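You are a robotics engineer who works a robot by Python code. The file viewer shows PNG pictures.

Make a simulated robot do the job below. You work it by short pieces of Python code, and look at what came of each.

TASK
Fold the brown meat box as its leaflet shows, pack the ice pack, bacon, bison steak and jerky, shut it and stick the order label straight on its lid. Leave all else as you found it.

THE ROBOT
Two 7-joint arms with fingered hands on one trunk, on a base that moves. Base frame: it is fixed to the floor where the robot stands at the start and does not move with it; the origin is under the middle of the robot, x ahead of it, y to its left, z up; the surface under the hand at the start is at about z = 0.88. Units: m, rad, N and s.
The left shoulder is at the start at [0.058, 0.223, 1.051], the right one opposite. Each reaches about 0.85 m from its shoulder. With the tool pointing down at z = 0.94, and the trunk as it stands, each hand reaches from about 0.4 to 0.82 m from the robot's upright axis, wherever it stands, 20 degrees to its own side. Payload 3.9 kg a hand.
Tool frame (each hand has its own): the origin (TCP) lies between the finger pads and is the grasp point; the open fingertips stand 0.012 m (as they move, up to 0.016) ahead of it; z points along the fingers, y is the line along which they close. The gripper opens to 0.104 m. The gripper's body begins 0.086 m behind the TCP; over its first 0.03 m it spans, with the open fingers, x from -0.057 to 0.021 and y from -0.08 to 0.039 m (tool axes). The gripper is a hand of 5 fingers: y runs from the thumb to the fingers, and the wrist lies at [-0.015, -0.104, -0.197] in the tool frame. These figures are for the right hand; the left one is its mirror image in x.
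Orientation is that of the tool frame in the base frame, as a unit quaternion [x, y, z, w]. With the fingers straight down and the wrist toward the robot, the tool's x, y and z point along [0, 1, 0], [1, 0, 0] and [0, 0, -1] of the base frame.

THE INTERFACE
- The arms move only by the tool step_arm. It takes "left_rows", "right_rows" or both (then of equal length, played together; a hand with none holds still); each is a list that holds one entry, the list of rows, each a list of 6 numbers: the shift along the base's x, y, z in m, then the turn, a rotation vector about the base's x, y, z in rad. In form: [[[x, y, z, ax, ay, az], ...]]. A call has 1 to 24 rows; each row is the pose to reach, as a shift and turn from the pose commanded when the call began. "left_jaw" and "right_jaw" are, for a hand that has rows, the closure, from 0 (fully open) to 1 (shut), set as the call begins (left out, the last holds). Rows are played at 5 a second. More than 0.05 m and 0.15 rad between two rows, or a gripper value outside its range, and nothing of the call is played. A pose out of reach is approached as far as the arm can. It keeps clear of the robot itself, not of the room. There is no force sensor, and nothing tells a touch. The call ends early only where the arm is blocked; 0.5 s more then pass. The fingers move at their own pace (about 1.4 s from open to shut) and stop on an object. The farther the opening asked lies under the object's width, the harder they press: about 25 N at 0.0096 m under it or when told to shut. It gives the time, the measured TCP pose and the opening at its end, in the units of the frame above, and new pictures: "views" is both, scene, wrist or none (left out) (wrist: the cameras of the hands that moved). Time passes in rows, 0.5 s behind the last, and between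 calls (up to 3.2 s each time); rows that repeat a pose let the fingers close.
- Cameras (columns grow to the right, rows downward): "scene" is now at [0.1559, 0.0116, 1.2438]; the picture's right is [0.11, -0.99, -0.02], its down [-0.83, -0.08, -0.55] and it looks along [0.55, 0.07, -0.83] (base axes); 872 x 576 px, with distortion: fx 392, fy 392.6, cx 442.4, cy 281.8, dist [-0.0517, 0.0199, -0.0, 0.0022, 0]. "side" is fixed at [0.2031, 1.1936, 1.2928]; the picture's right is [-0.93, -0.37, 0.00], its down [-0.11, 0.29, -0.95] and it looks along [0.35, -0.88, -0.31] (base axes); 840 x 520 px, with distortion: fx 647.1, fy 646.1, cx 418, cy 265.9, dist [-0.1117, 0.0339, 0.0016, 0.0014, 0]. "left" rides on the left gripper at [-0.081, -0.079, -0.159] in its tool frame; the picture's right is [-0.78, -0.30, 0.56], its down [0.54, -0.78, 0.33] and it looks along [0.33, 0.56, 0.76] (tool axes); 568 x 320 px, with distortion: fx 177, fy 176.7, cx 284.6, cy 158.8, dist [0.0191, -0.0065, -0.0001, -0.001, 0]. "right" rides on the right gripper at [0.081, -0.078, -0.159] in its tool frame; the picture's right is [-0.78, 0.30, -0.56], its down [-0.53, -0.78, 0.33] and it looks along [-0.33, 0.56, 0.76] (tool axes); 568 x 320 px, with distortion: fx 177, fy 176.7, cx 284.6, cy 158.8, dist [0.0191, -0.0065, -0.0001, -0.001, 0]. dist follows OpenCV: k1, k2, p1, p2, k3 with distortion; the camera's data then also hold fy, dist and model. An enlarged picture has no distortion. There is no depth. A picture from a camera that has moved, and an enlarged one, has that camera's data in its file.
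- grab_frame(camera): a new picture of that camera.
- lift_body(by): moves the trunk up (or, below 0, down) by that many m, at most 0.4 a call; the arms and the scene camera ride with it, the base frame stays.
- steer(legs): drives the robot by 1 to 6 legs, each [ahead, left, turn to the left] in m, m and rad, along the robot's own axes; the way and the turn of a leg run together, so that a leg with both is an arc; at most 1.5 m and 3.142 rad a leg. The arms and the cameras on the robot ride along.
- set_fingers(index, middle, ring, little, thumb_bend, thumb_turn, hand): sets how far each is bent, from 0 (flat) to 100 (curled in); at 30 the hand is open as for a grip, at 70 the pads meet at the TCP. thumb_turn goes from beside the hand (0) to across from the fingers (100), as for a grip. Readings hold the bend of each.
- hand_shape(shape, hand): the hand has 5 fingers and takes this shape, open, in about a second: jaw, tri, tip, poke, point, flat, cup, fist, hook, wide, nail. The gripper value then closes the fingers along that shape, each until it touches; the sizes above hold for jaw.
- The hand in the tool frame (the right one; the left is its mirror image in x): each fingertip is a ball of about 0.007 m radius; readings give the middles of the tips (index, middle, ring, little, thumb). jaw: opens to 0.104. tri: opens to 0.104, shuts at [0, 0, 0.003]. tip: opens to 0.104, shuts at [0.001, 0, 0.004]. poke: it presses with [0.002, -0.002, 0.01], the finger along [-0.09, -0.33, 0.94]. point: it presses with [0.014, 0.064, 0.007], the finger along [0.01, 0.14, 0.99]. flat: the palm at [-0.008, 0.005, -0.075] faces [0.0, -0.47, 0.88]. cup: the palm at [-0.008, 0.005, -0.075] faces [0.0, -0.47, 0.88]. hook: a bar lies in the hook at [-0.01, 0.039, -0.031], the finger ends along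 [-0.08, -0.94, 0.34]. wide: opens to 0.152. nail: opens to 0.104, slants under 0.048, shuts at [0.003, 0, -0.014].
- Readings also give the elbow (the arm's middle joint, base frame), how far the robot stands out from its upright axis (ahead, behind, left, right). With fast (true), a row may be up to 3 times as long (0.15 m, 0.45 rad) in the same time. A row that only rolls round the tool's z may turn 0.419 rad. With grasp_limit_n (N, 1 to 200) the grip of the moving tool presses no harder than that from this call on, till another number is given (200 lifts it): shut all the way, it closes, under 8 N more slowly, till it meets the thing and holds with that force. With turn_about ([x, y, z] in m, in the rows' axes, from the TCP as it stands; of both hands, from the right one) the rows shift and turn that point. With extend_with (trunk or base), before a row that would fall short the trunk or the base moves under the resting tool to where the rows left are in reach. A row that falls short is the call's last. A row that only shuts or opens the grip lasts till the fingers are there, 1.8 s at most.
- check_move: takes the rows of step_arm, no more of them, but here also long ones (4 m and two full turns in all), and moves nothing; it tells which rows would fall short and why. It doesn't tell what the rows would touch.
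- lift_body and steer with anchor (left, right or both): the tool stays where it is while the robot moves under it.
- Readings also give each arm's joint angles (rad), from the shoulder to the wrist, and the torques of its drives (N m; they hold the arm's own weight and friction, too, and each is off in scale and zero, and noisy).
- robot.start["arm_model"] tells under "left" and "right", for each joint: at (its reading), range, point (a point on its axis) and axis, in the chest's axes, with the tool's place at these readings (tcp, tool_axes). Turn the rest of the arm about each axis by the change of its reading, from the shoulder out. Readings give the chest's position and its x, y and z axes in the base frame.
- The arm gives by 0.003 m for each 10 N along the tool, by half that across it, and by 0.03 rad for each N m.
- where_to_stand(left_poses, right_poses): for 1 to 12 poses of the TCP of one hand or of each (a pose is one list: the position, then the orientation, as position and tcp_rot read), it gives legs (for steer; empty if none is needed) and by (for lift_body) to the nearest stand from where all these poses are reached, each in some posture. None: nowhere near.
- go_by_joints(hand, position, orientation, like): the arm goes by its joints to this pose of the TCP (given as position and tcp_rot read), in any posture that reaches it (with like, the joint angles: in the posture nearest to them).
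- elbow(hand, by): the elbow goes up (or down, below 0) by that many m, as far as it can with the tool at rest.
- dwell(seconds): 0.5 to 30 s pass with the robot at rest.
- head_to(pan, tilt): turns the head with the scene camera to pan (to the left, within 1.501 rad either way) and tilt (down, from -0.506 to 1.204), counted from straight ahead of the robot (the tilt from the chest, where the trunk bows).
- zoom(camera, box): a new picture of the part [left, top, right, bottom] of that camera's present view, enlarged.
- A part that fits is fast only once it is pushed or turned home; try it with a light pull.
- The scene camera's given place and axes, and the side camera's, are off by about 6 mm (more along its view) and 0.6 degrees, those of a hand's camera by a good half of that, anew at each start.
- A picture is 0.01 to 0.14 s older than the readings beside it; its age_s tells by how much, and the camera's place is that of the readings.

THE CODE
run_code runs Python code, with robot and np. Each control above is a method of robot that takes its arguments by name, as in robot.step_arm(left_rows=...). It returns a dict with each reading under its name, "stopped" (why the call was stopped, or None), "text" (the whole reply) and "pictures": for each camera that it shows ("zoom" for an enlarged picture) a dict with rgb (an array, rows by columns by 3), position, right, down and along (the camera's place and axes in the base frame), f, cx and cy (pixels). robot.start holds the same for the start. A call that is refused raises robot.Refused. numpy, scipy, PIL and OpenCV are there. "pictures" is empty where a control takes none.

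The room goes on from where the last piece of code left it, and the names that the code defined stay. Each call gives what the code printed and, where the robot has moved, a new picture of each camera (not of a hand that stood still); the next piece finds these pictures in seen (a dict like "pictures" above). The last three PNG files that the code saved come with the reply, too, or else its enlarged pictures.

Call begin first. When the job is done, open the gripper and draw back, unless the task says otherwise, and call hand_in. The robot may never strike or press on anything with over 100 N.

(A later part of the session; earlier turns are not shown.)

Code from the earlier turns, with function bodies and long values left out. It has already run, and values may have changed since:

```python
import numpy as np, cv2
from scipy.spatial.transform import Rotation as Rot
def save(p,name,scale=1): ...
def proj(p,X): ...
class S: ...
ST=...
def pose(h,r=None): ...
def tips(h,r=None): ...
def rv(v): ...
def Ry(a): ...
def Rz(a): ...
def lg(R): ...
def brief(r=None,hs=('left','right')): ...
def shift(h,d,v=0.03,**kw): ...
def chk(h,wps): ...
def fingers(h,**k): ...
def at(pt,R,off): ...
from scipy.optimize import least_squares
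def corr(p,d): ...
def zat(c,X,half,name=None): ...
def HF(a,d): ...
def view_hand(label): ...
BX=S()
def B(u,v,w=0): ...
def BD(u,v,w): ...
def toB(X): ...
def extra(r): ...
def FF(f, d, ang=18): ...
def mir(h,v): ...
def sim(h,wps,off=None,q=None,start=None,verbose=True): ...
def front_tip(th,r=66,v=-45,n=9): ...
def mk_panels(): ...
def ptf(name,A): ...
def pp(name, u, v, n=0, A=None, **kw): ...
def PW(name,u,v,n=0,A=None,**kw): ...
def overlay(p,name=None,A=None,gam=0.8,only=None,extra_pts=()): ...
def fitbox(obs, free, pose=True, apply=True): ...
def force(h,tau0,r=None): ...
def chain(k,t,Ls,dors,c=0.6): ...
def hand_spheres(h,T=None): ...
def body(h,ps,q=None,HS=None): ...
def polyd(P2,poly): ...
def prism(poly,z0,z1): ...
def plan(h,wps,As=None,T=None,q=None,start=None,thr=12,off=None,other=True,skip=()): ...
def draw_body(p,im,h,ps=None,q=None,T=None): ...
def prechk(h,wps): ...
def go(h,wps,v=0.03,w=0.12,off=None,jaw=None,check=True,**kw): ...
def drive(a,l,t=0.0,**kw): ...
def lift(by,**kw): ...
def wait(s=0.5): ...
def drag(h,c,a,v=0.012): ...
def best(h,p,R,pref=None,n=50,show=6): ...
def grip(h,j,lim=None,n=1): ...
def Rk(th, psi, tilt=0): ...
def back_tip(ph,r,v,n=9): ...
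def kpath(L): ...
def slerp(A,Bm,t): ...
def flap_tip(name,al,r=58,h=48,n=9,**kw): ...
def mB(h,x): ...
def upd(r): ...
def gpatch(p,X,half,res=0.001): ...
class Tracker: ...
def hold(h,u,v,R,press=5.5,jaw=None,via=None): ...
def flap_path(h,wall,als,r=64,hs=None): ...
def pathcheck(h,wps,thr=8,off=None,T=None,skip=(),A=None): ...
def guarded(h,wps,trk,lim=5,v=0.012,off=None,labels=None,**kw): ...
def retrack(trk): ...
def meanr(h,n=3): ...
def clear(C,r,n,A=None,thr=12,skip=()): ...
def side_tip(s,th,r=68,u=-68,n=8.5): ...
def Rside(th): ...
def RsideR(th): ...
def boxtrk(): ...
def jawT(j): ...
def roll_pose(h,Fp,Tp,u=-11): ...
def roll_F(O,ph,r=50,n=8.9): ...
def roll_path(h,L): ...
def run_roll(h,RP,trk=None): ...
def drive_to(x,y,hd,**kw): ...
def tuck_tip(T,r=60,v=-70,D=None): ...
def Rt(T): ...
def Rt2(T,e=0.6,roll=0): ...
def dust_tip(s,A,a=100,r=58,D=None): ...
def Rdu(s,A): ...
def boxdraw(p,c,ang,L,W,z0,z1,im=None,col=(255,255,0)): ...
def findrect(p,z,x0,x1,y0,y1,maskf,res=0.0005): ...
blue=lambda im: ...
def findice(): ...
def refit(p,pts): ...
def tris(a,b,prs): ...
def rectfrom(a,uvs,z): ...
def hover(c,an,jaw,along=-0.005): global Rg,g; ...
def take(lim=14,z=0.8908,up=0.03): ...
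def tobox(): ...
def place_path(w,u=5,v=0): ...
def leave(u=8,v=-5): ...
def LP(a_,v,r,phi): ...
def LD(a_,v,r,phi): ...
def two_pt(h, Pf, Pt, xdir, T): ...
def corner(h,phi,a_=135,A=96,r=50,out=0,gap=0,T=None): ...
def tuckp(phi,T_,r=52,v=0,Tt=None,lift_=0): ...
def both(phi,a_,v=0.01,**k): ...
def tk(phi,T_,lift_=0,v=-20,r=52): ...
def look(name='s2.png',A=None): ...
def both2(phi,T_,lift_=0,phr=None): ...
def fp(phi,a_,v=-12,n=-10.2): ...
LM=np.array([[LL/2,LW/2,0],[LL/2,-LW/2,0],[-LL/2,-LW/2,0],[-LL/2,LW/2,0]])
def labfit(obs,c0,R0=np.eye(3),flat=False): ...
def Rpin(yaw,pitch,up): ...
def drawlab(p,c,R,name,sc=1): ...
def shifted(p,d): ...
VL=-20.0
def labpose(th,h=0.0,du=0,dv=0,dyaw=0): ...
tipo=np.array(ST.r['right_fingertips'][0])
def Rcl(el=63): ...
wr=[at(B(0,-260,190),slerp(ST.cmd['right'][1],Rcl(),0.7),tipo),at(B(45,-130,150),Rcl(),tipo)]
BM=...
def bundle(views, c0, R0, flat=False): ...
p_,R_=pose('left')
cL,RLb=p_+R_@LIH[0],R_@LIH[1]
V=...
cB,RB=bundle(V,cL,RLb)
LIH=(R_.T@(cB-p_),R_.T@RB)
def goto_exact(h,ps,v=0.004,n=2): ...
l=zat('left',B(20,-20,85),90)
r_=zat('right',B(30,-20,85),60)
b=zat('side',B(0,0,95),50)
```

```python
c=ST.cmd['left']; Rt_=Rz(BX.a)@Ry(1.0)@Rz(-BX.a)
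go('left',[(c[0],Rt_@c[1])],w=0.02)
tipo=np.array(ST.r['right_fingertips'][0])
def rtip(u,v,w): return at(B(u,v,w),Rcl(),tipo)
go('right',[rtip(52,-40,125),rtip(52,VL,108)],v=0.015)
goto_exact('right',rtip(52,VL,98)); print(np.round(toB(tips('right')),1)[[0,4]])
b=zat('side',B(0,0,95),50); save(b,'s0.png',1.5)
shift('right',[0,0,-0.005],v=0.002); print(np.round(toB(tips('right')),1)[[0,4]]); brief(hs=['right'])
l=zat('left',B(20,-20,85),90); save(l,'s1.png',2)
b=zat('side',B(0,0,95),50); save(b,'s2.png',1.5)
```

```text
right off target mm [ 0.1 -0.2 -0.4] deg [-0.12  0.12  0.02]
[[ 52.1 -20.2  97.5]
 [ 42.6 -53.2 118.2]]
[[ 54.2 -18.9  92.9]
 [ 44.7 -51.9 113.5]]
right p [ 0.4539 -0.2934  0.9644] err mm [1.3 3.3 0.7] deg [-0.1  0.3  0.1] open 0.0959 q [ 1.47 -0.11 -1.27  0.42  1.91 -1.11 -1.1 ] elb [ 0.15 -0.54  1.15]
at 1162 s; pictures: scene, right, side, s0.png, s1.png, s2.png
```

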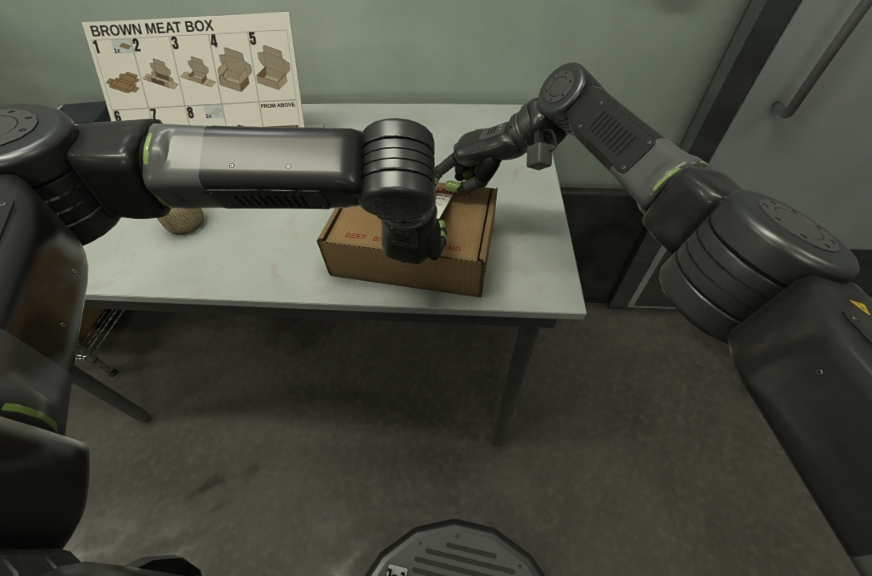

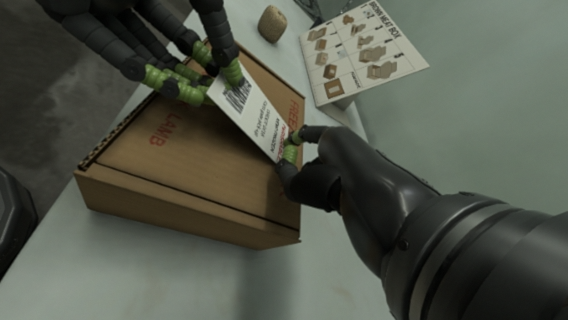

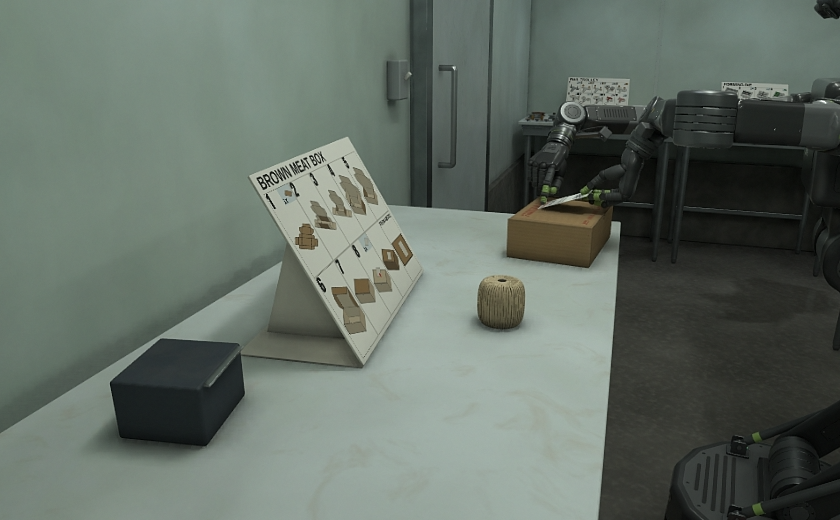

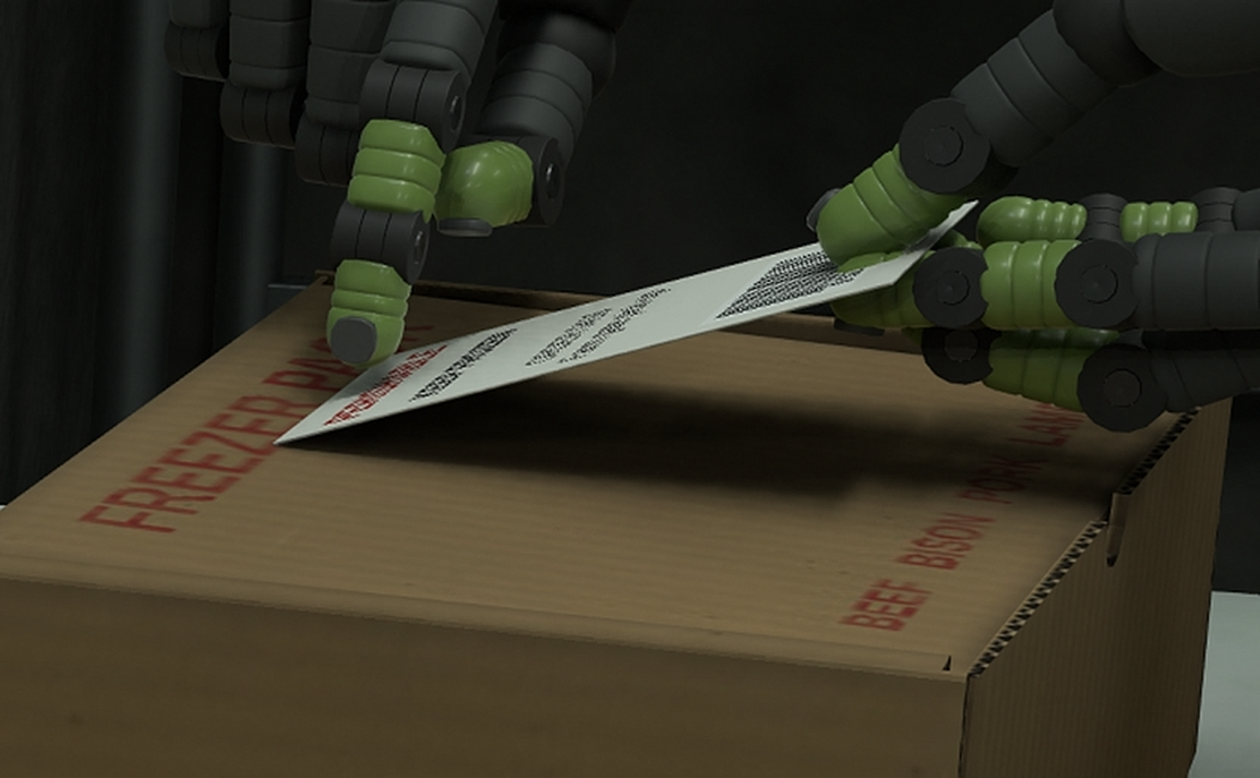

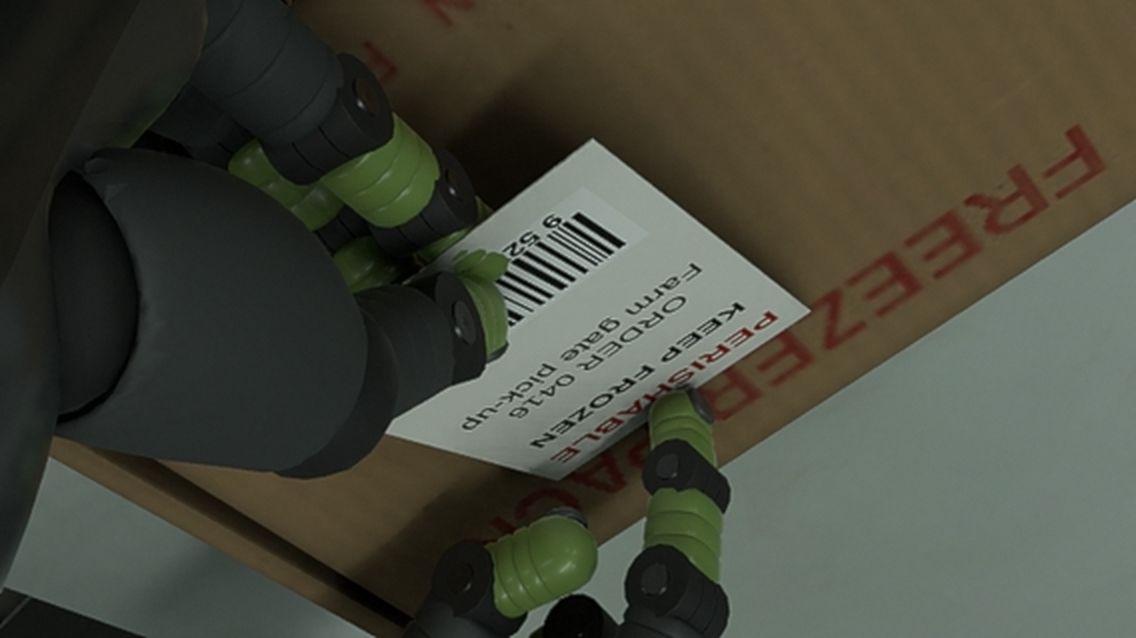

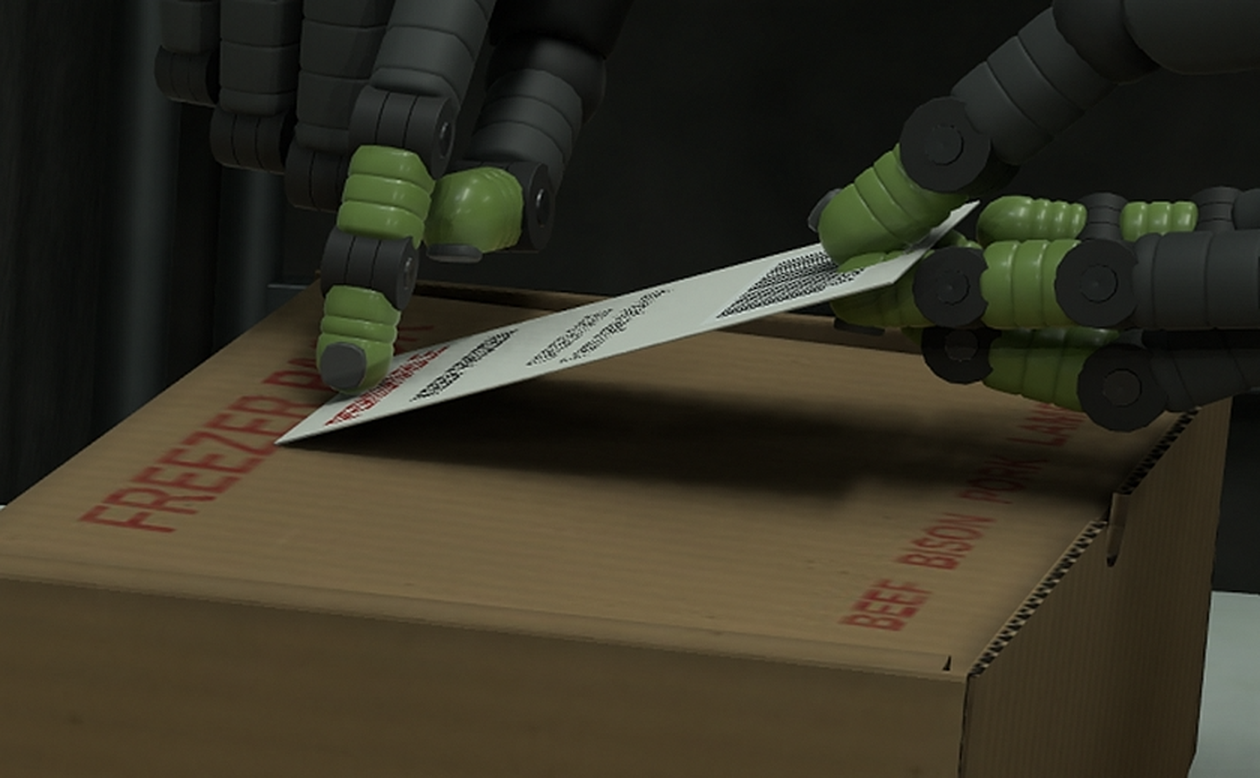

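```python
shift('right',[0,0,0.004],v=0.003)
shift('right',BD(-1,0,0)*0.005,v=0.003); print(np.round(toB(tips('right')),1)[0])
t0=ST.r['right_joint torques']
for i in range(4):
    shift('right',[0,0,-0.002],v=0.002,check=False); print(np.round(toB(tips('right')),1)[0],np.round((pose('right')[0]-ST.cmd['right'][0])*1000,1),np.round(force('right',t0),1))
l=zat('left',B(20,-20,85),90); save(l,'s1.png',2)
b=zat('side',B(0,0,95),50); save(b,'s2.png',1.5)
```

```text
[ 48.1 -19.3  95.7]
[ 48.2 -18.9  92.9] [-0.7  3.   0.4] [1.3 0.3 0.2]
[ 50.1 -20.8  92.4] [0.9 1.  1.8] [ 1.5 -0.4  1.3]
[ 49.3 -19.3  91.1] [0.3 2.6 2.2] [ 1.4 -0.3  2.8]
[ 48.3 -20.2  91.3] [-0.1  0.3  3.7] [ 2.1 -0.7  4.7]
at 1166 s; pictures: scene, right, side, s1.png, s2.png
```

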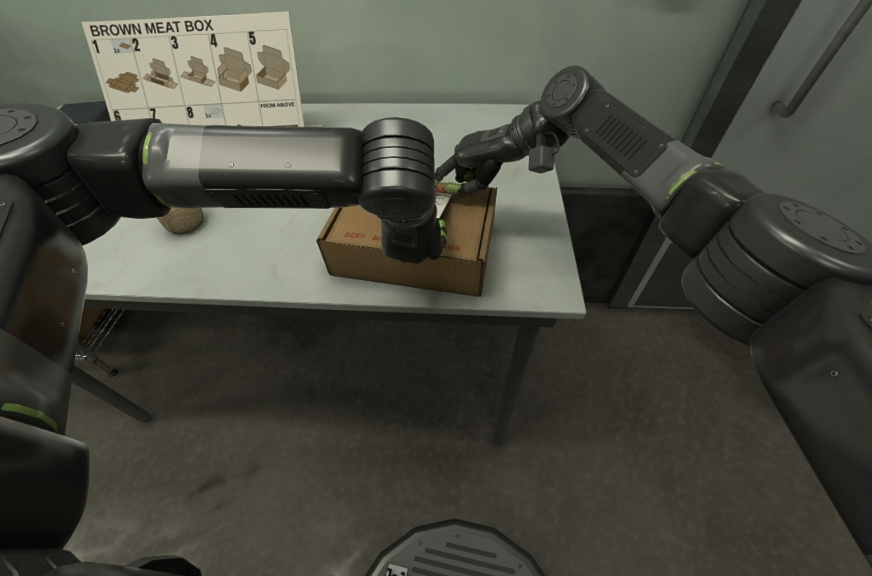

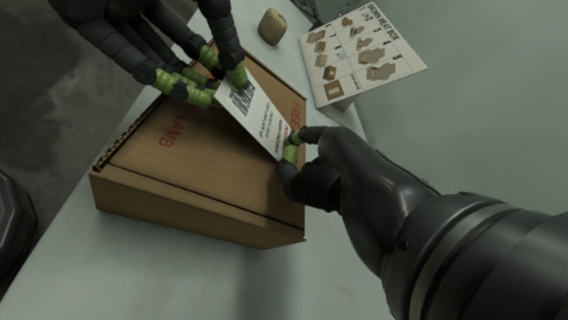

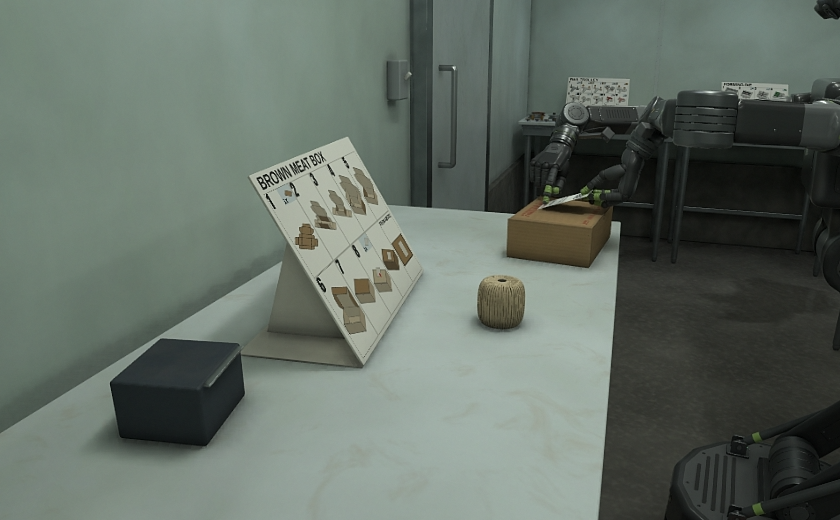

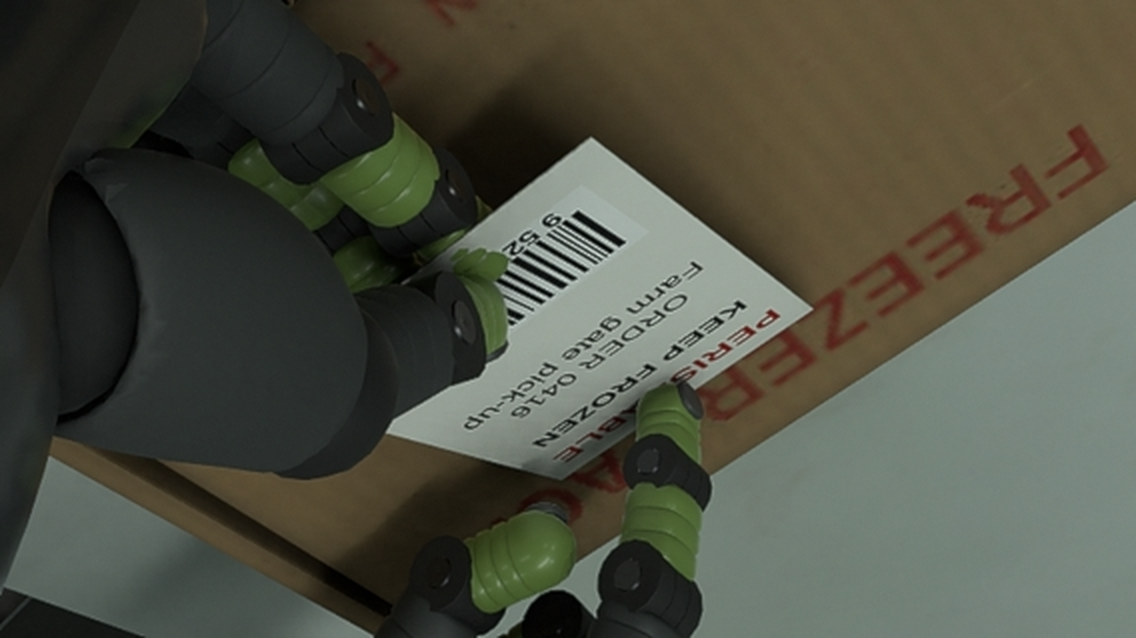

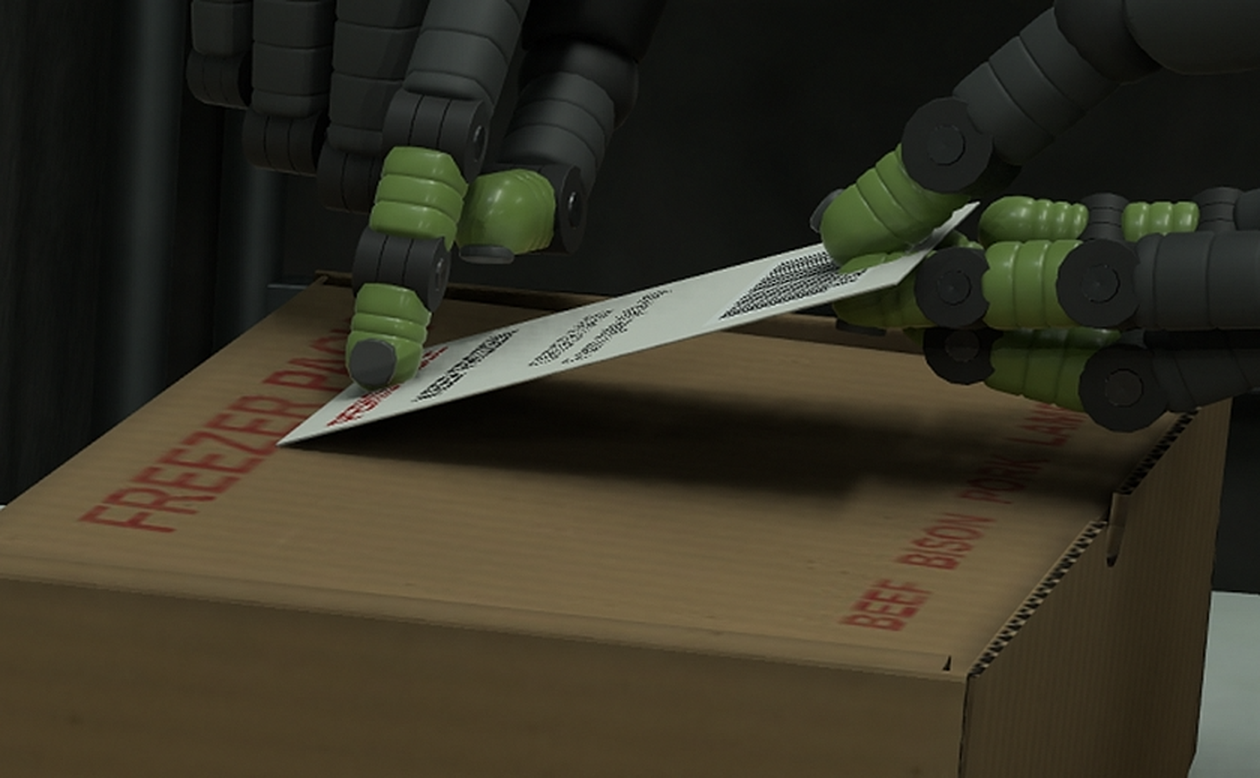

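```python
fingers('left',thumb_bend=52)
print(ST.r['left_bend'],np.round(toB(tips('left')),0).tolist())
b=zat('side',B(0,0,95),50); save(b,'s0.png',1.5)
shift('left',BD(-1,0,0)*0.008,v=0.002)
b=zat('side',B(0,0,95),50); save(b,'s1.png',1.5)
shift('left',BD(-1,0,-0.1)*0.027,v=0.003)
print(np.round(toB(tips('left')),0).tolist(),np.round(toB(tips('right')),1)[0])
b=zat('side',B(0,0,95),50); save(b,'s2.png',1.5)
```

```text
[69.0, 71.0, 71.0, 72.0, 55.0, 100.0] [[-40.0, -11.0, 114.0], [-42.0, -28.0, 113.0], [-45.0, -44.0, 113.0], [-56.0, -60.0, 118.0], [-26.0, -24.0, 146.0]]
[[-75.0, -11.0, 112.0], [-76.0, -28.0, 112.0], [-79.0, -44.0, 110.0], [-90.0, -60.0, 115.0], [-61.0, -25.0, 144.0]] [ 47.  -21.1  88.6]
at 1171 s; pictures: scene, right, left, side, s0.png, s1.png, s2.png
```

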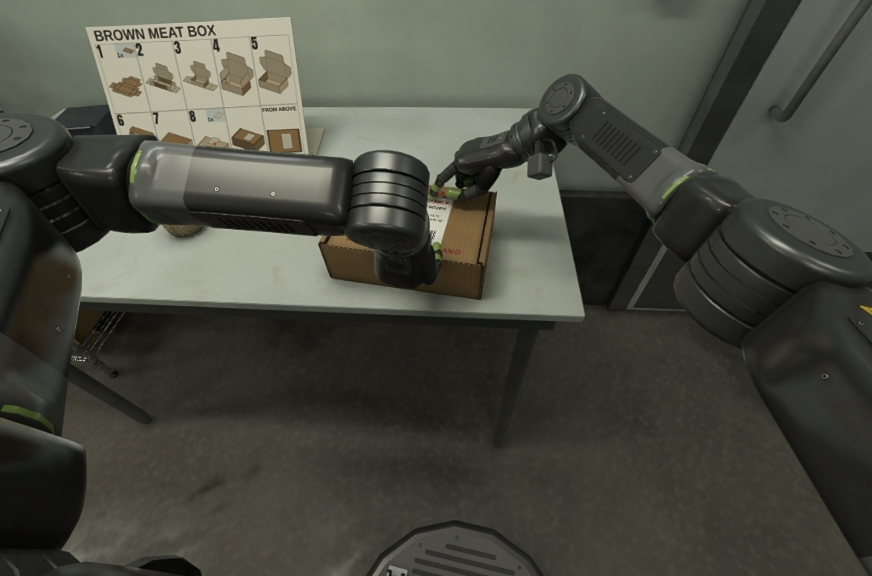

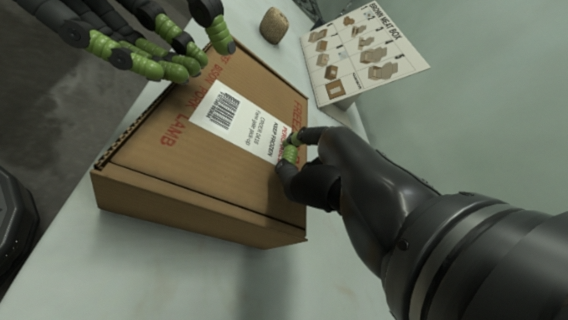

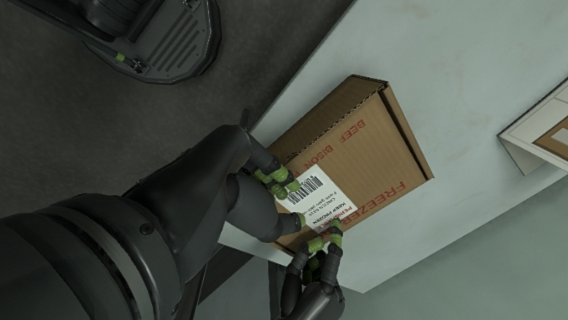

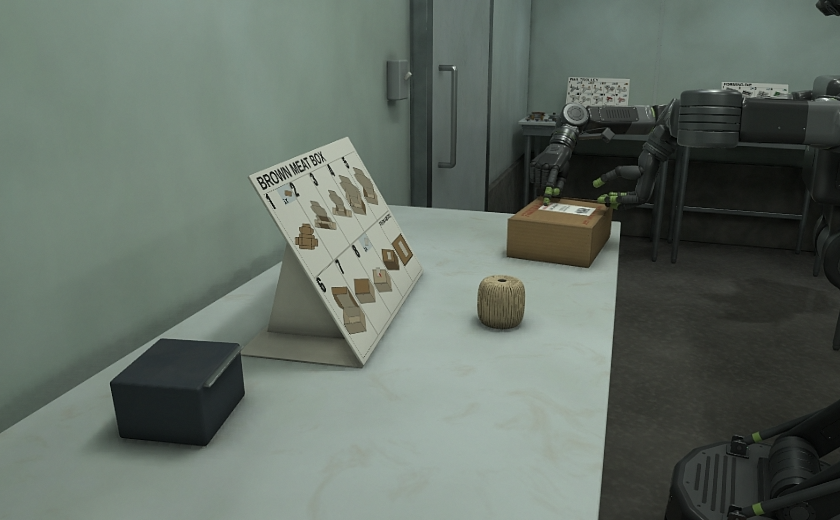

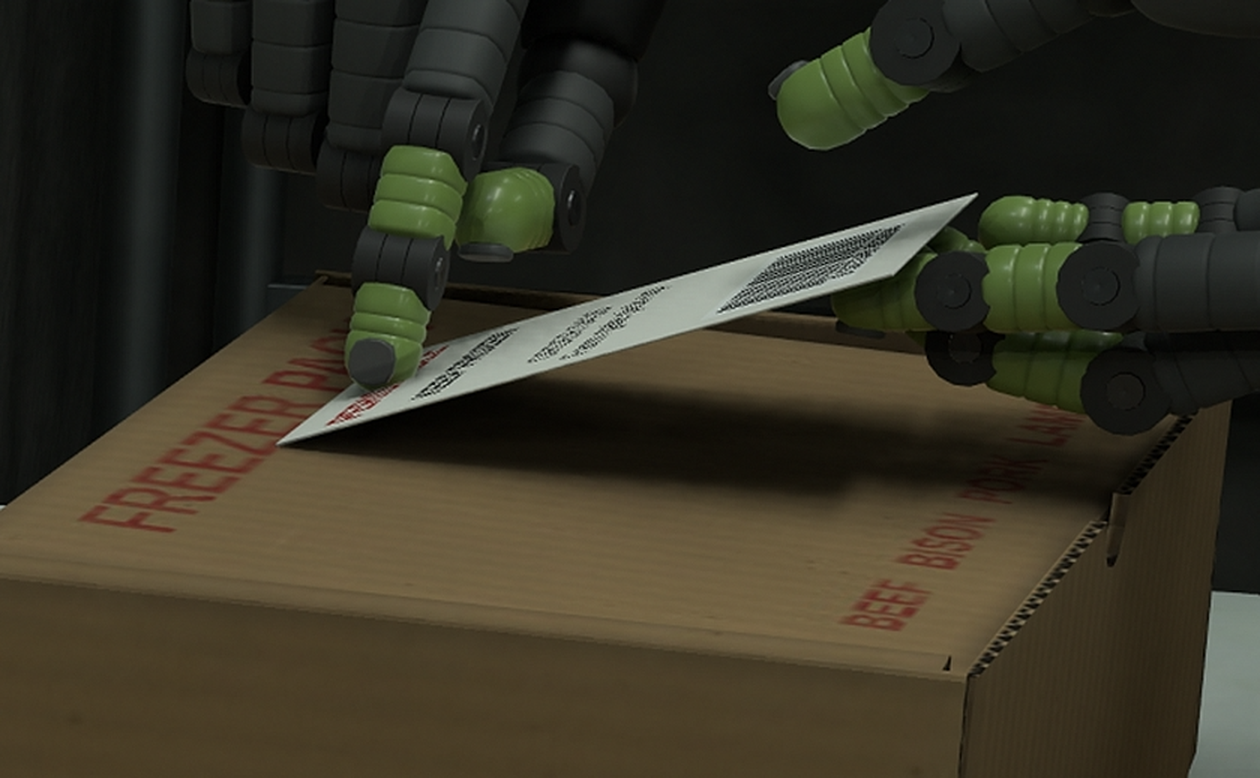

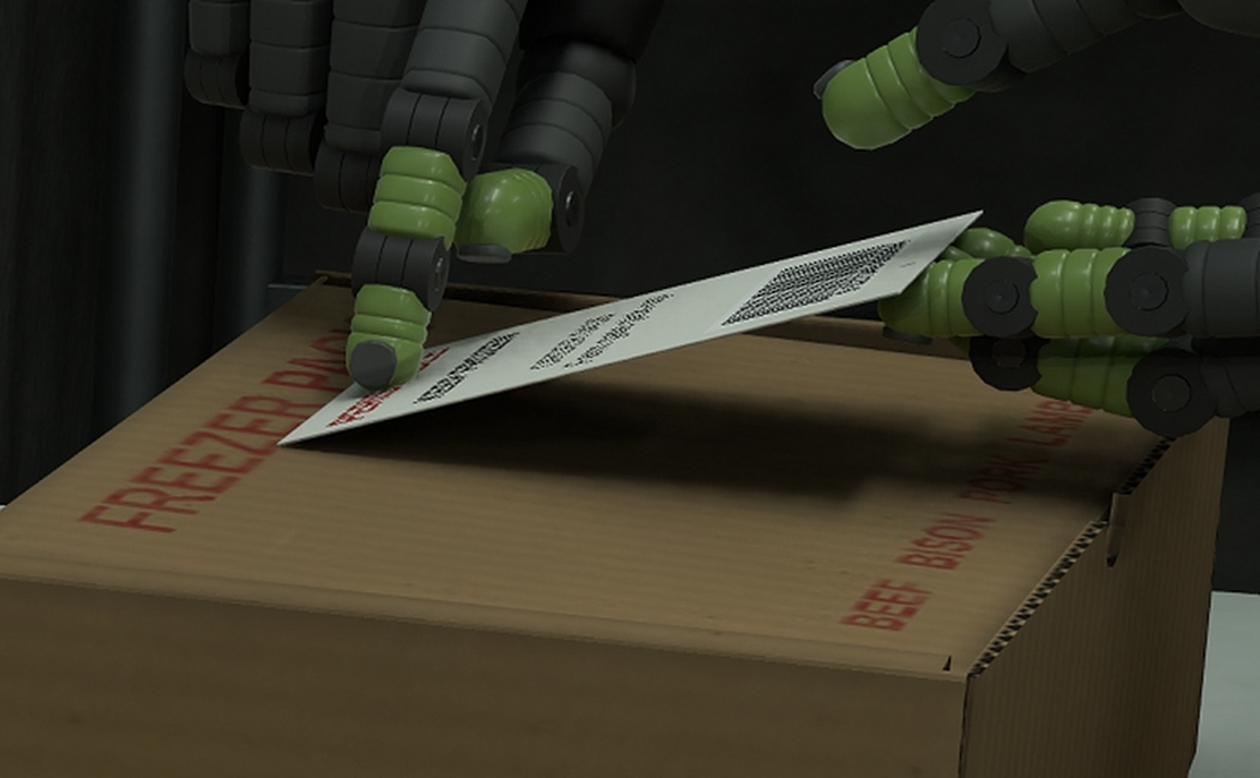

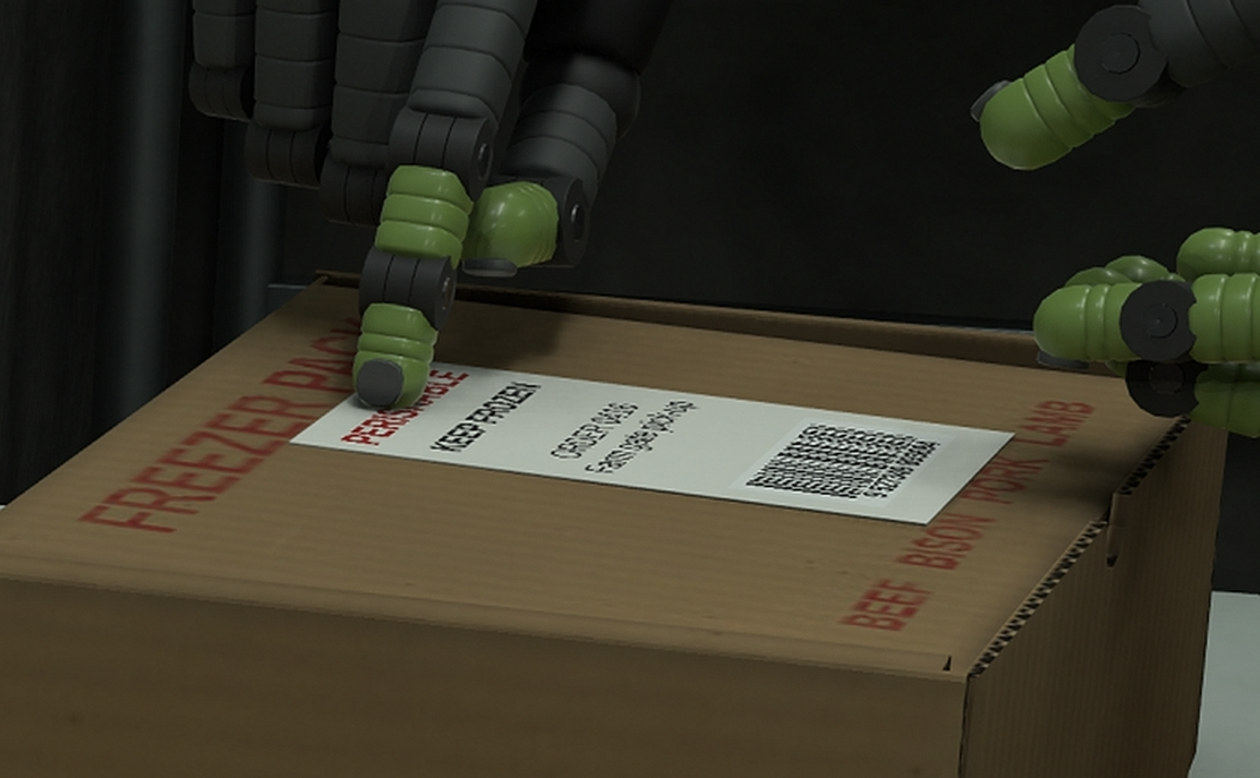

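```python
shift('right',[0,0,0.015],v=0.004)
go('right',[rtip(45,-140,150)],v=0.02)
c=ST.cmd['left']
go('left',[(c[0]+[0,0,0.03],c[1]),(c[0]+np.array([0.04,0.24,0.07]),c[1])],v=0.025)
a=zat('scene',B(0,0,80),110,'s0.png')
def lidview(p,name,w=80):
    us=np.arange(100,-100,-0.25); vs=np.arange(140,-140,-0.25); U,Vv=np.meshgrid(us,vs,indexing='ij')
    W=np.interp(U,[-85,85],[77.5,82.5])
    P=BX.c+np.stack([U.ravel(),Vv.ravel(),W.ravel()],1)@Rz(BX.a).T/1000
    uv=proj(p,P).reshape(U.shape+(2,)).astype(np.float32)
    im=cv2.remap(np.asarray(p['rgb']).astype(np.uint8),uv[...,0],uv[...,1],cv2.INTER_CUBIC)
    g=im.astype(int); m=((g.min(2)>95)&(g.max(2)-g.min(2)<32)&(np.abs(U)<80)&(np.abs(Vv)<110)).astype(np.uint8)
    m=cv2.morphologyEx(m,cv2.MORPH_OPEN,np.ones((3,3),np.uint8))
    cs,_=cv2.findContours(m,cv2.RETR_EXTERNAL,cv2.CHAIN_APPROX_NONE); cc=max(cs,key=cv2.contourArea)
    Q=cv2.boxPoints(cv2.minAreaRect(cc)); Pq=np.stack([100-Q[:,1]*0.25,140-Q[:,0]*0.25],1)
    e1,e2=Pq[1]-Pq[0],Pq[2]-Pq[1]
    if np.linalg.norm(e1)<np.linalg.norm(e2): e1,e2=e2,e1
    print('label centre',np.round(Pq.mean(0),1),'angle',round((np.degrees(np.arctan2(e1[1],e1[0]))+90)%180-90,2),'size',round(np.linalg.norm(e1),1),round(np.linalg.norm(e2),1))
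    for v_ in (118,-118): cv2.line(im,(int((140-v_)*4),0),(int((140-v_)*4),799),(0,255,255),1)
    for u_ in (88,-85): cv2.line(im,(0,int((100-u_)*4)),(1119,int((100-u_)*4)),(0,255,255),1)
    save(im,name)
lidview(a,'s1.png')
```

```text
label centre [ -1.8 -20.3] angle -0.76 size 114.2 76.2
at 1178 s; pictures: scene, right, left, side, s0.png, s1.png
```

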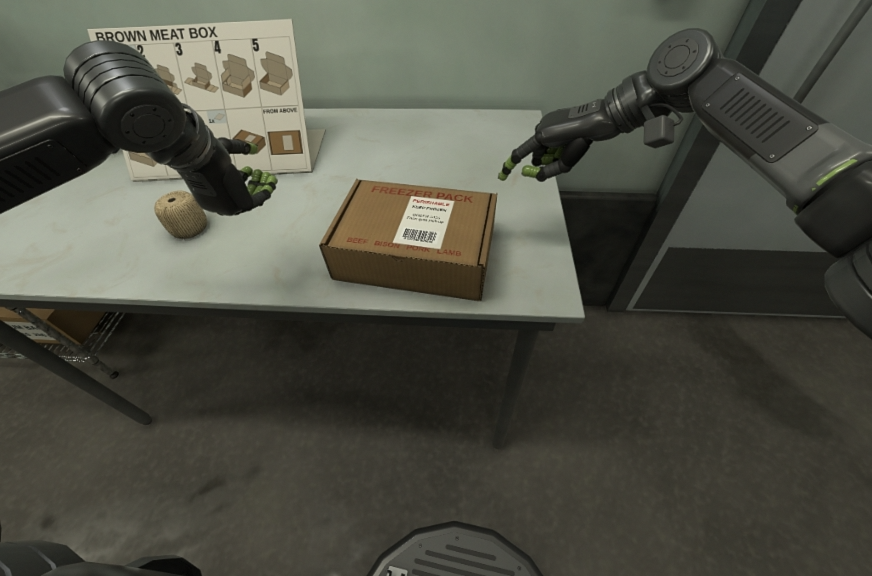

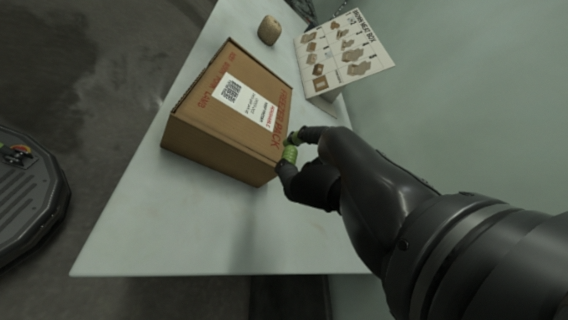

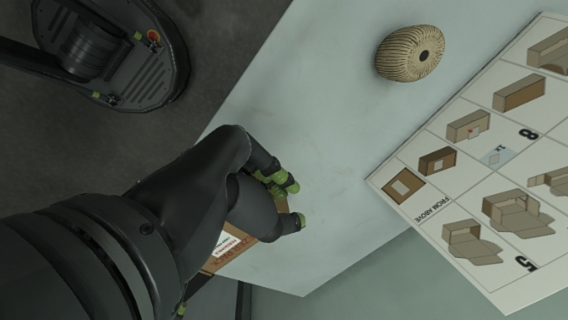

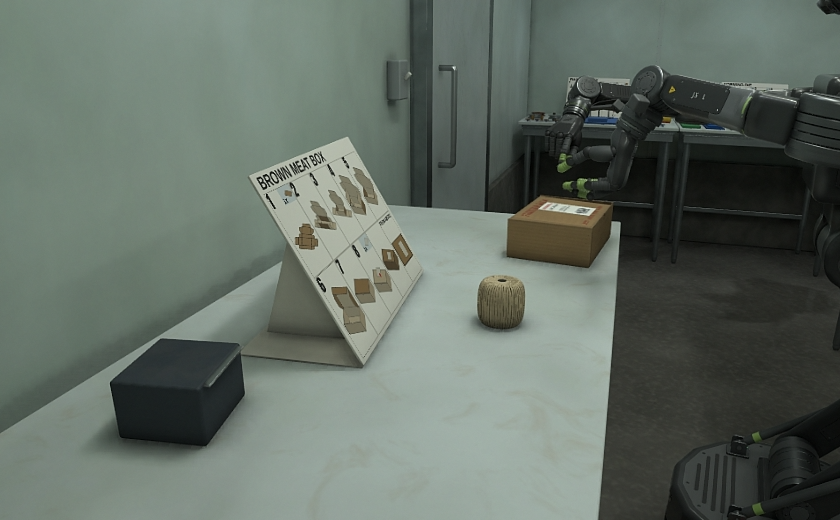

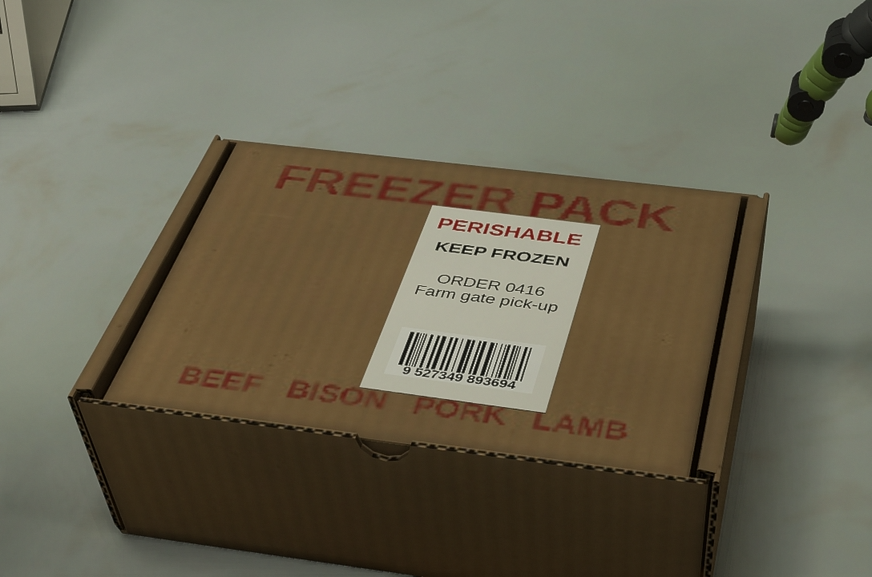

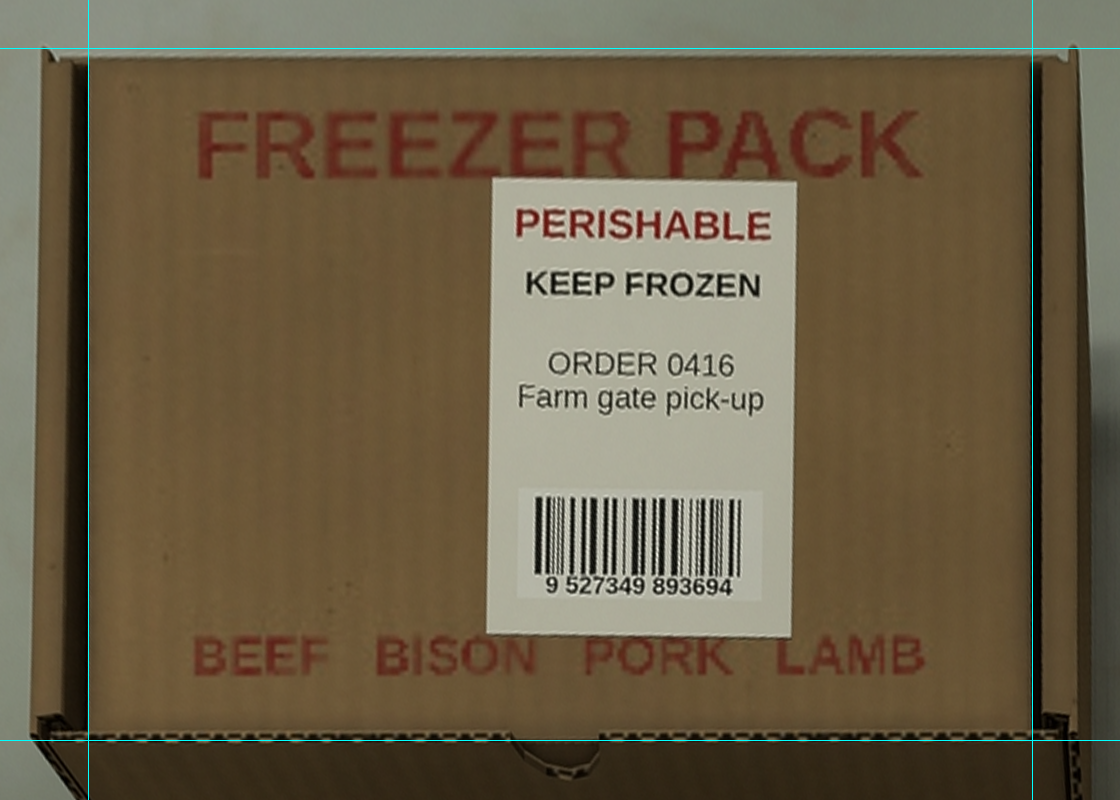

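```python
def Rcl(el=65): return FF(BD(0.45*np.cos(np.radians(el)),0.89*np.cos(np.radians(el)),-np.sin(np.radians(el))),BD(0.4,0.8,0.5))
def press(u,v,depth=8,hold_s=1.2):
    w0=87.4+0.0295*u
    go('right',[rtip(u,v,w0+14)],v=0.02); go('right',[rtip(u,v,w0+3)],v=0.006,check=False); t0=ST.r['right_joint torques']
    go('right',[rtip(u,v,w0-depth)],v=0.003,check=False); wait(hold_s)
    print((u,v),'tip',np.round(toB(tips('right'))[0],1),'F',np.round(force('right',t0)@Rz(BX.a),1))
    go('right',[rtip(u,v,w0+14)],v=0.006,check=False)
go('right',[rtip(0,-40,125)],v=0.02)
press(-2,-20)
go('right',[rtip(20,-120,140)],v=0.025)
a=zat('scene',B(0,0,80),110); lidview(a,'s1.png')
b=zat('side',B(0,0,85),60,'s2.png')
```

```text
(-2, -20) tip [ -0.9 -14.3  85.9] F [1.5 2.2 7. ]
label centre [ -1.9 -19.8] angle -0.77 size 114.1 76.2
at 1187 s; pictures: scene, right, side, s1.png, s2.png
```

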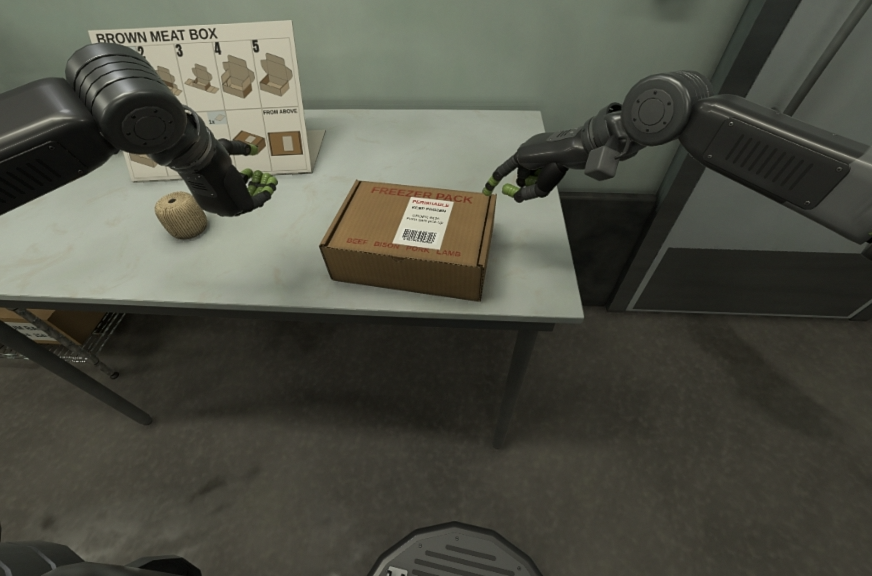

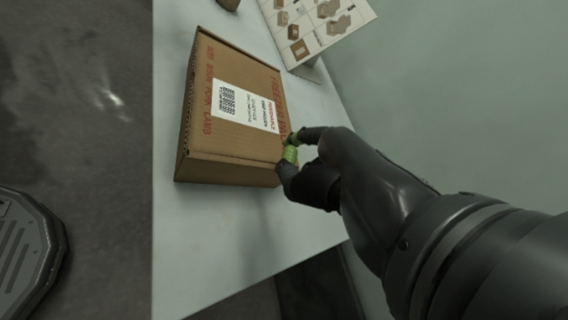

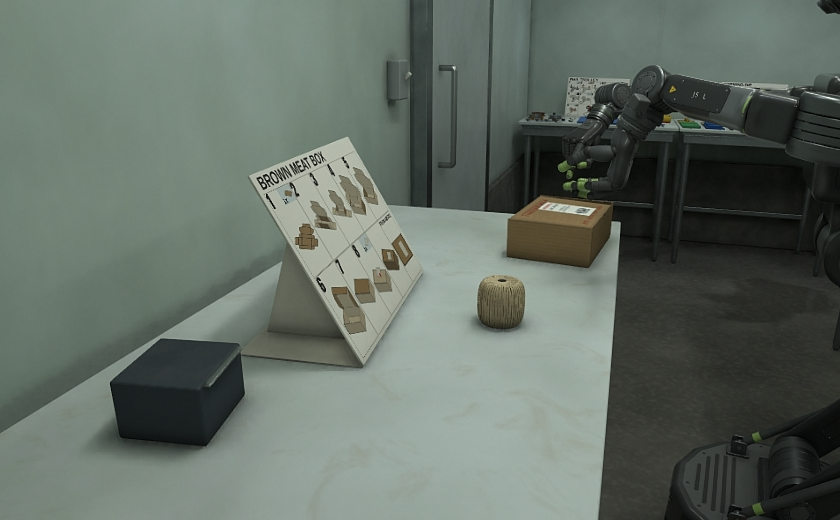

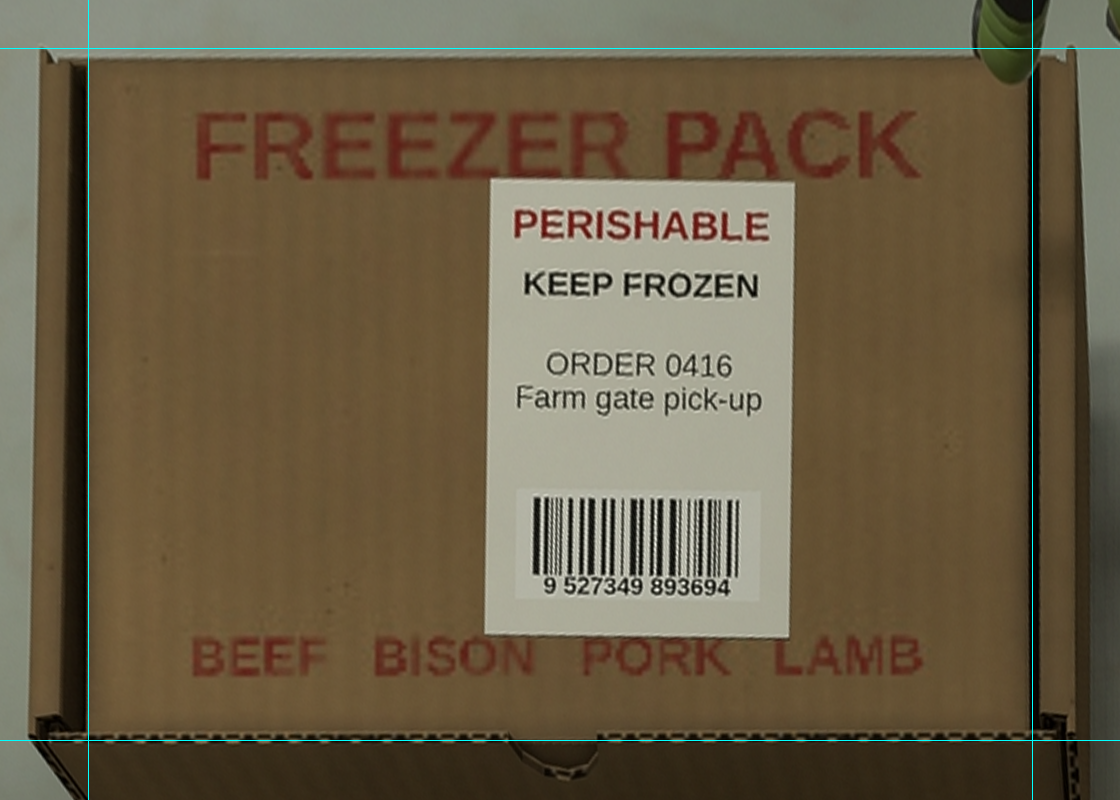

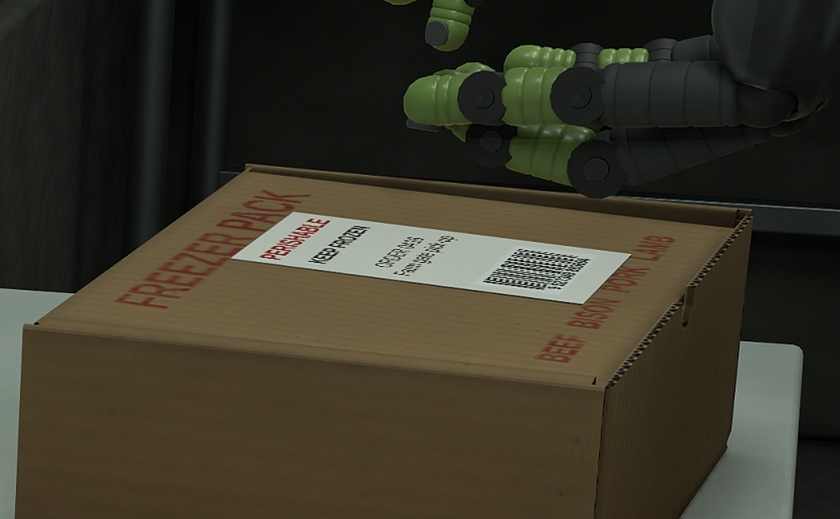

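```python
def Rcl(el=74): return FF(BD(0.6*np.cos(np.radians(el)),0.8*np.cos(np.radians(el)),-np.sin(np.radians(el))),BD(0.6,0.75,0.3))
pts=[(-2,-24),(-44,-24),(-46,-48),(-46,2),(-2,2),(-2,-48),(42,-48),(42,2),(42,-24)]
print(chk('right',[rtip(u,v,80) for u,v in pts])[:120])
plan('right',[rtip(u,v,88) for u,v in pts[:4]+pts[-3:]],thr=3)
go('right',[rtip(0,-40,125)],v=0.02)
for u,v in pts: press(u,v,depth=11,hold_s=1.0)
go('right',[rtip(20,-130,145)],v=0.025)
a=zat('scene',B(0,0,80),110); lidview(a,'s1.png')
b=zat('side',B(0,0,85),60,'s2.png')
```

```text
every row is in reach | right fingertips at the last pose, as now bent (base frame): [[0.441, -0.233, 0.961], [0.413, -0
0 [ 1.6  0.2 -1.7  1.3  1.5 -0.9  0.3] m0.55  D:idxT -1 
1 [ 1.7  0.2 -1.7  1.5  1.4 -0.9  0.5] m0.58  D:idxT 1 
2 [ 1.7  0.3 -1.7  1.6  1.4 -0.9  0.5] m0.68  D:idxT 1 
3 [ 1.7  0.1 -1.7  1.4  1.4 -0.9  0.5] m0.53  D:idxT 1 
4 [ 1.6  0.1 -1.7  1.1  1.6 -0.9  0.1] m0.54  D:idxT -2 
5 [ 1.6 -0.  -1.7  1.   1.6 -0.9  0.1] m0.39  D:idxT -2 
6 [ 1.6  0.1 -1.7  1.   1.6 -0.9  0.1] m0.47  D:idxT -2 
(-2, -24) tip [ -1.9 -21.4  85.7] F [-1.6 -3.2 14.8]
(-44, -24) tip [-43.5 -21.3  85.5] F [-1.  -3.  14.6]
(-46, -48) tip [-44.5 -45.4  84.7] F [-2.7 -3.4 14.4]
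(-46, 2) tip [-44.2   5.   85.5] F [-1.6 -3.4 14.7]
(-2, 2) tip [-2.4  4.  85.6] F [-0.6 -1.6 13. ]
(-2, -48) tip [ -1.9 -45.5  86.9] F [-1.7 -3.5 14. ]
(42, -48) tip [ 42.3 -44.1  87. ] F [-1.3 -1.9 14.1]
(42, 2) tip [41.6  4.  87.6] F [-0.6 -3.3 13.3]
(42, -24) tip [ 43.  -19.8  88.4] F [ 0.8 -1.2 12.2]
label centre [ -1.7 -19.2] angle -0.73 size 114.1 76.2
at 1240 s; pictures: scene, right, side, s1.png, s2.png
```

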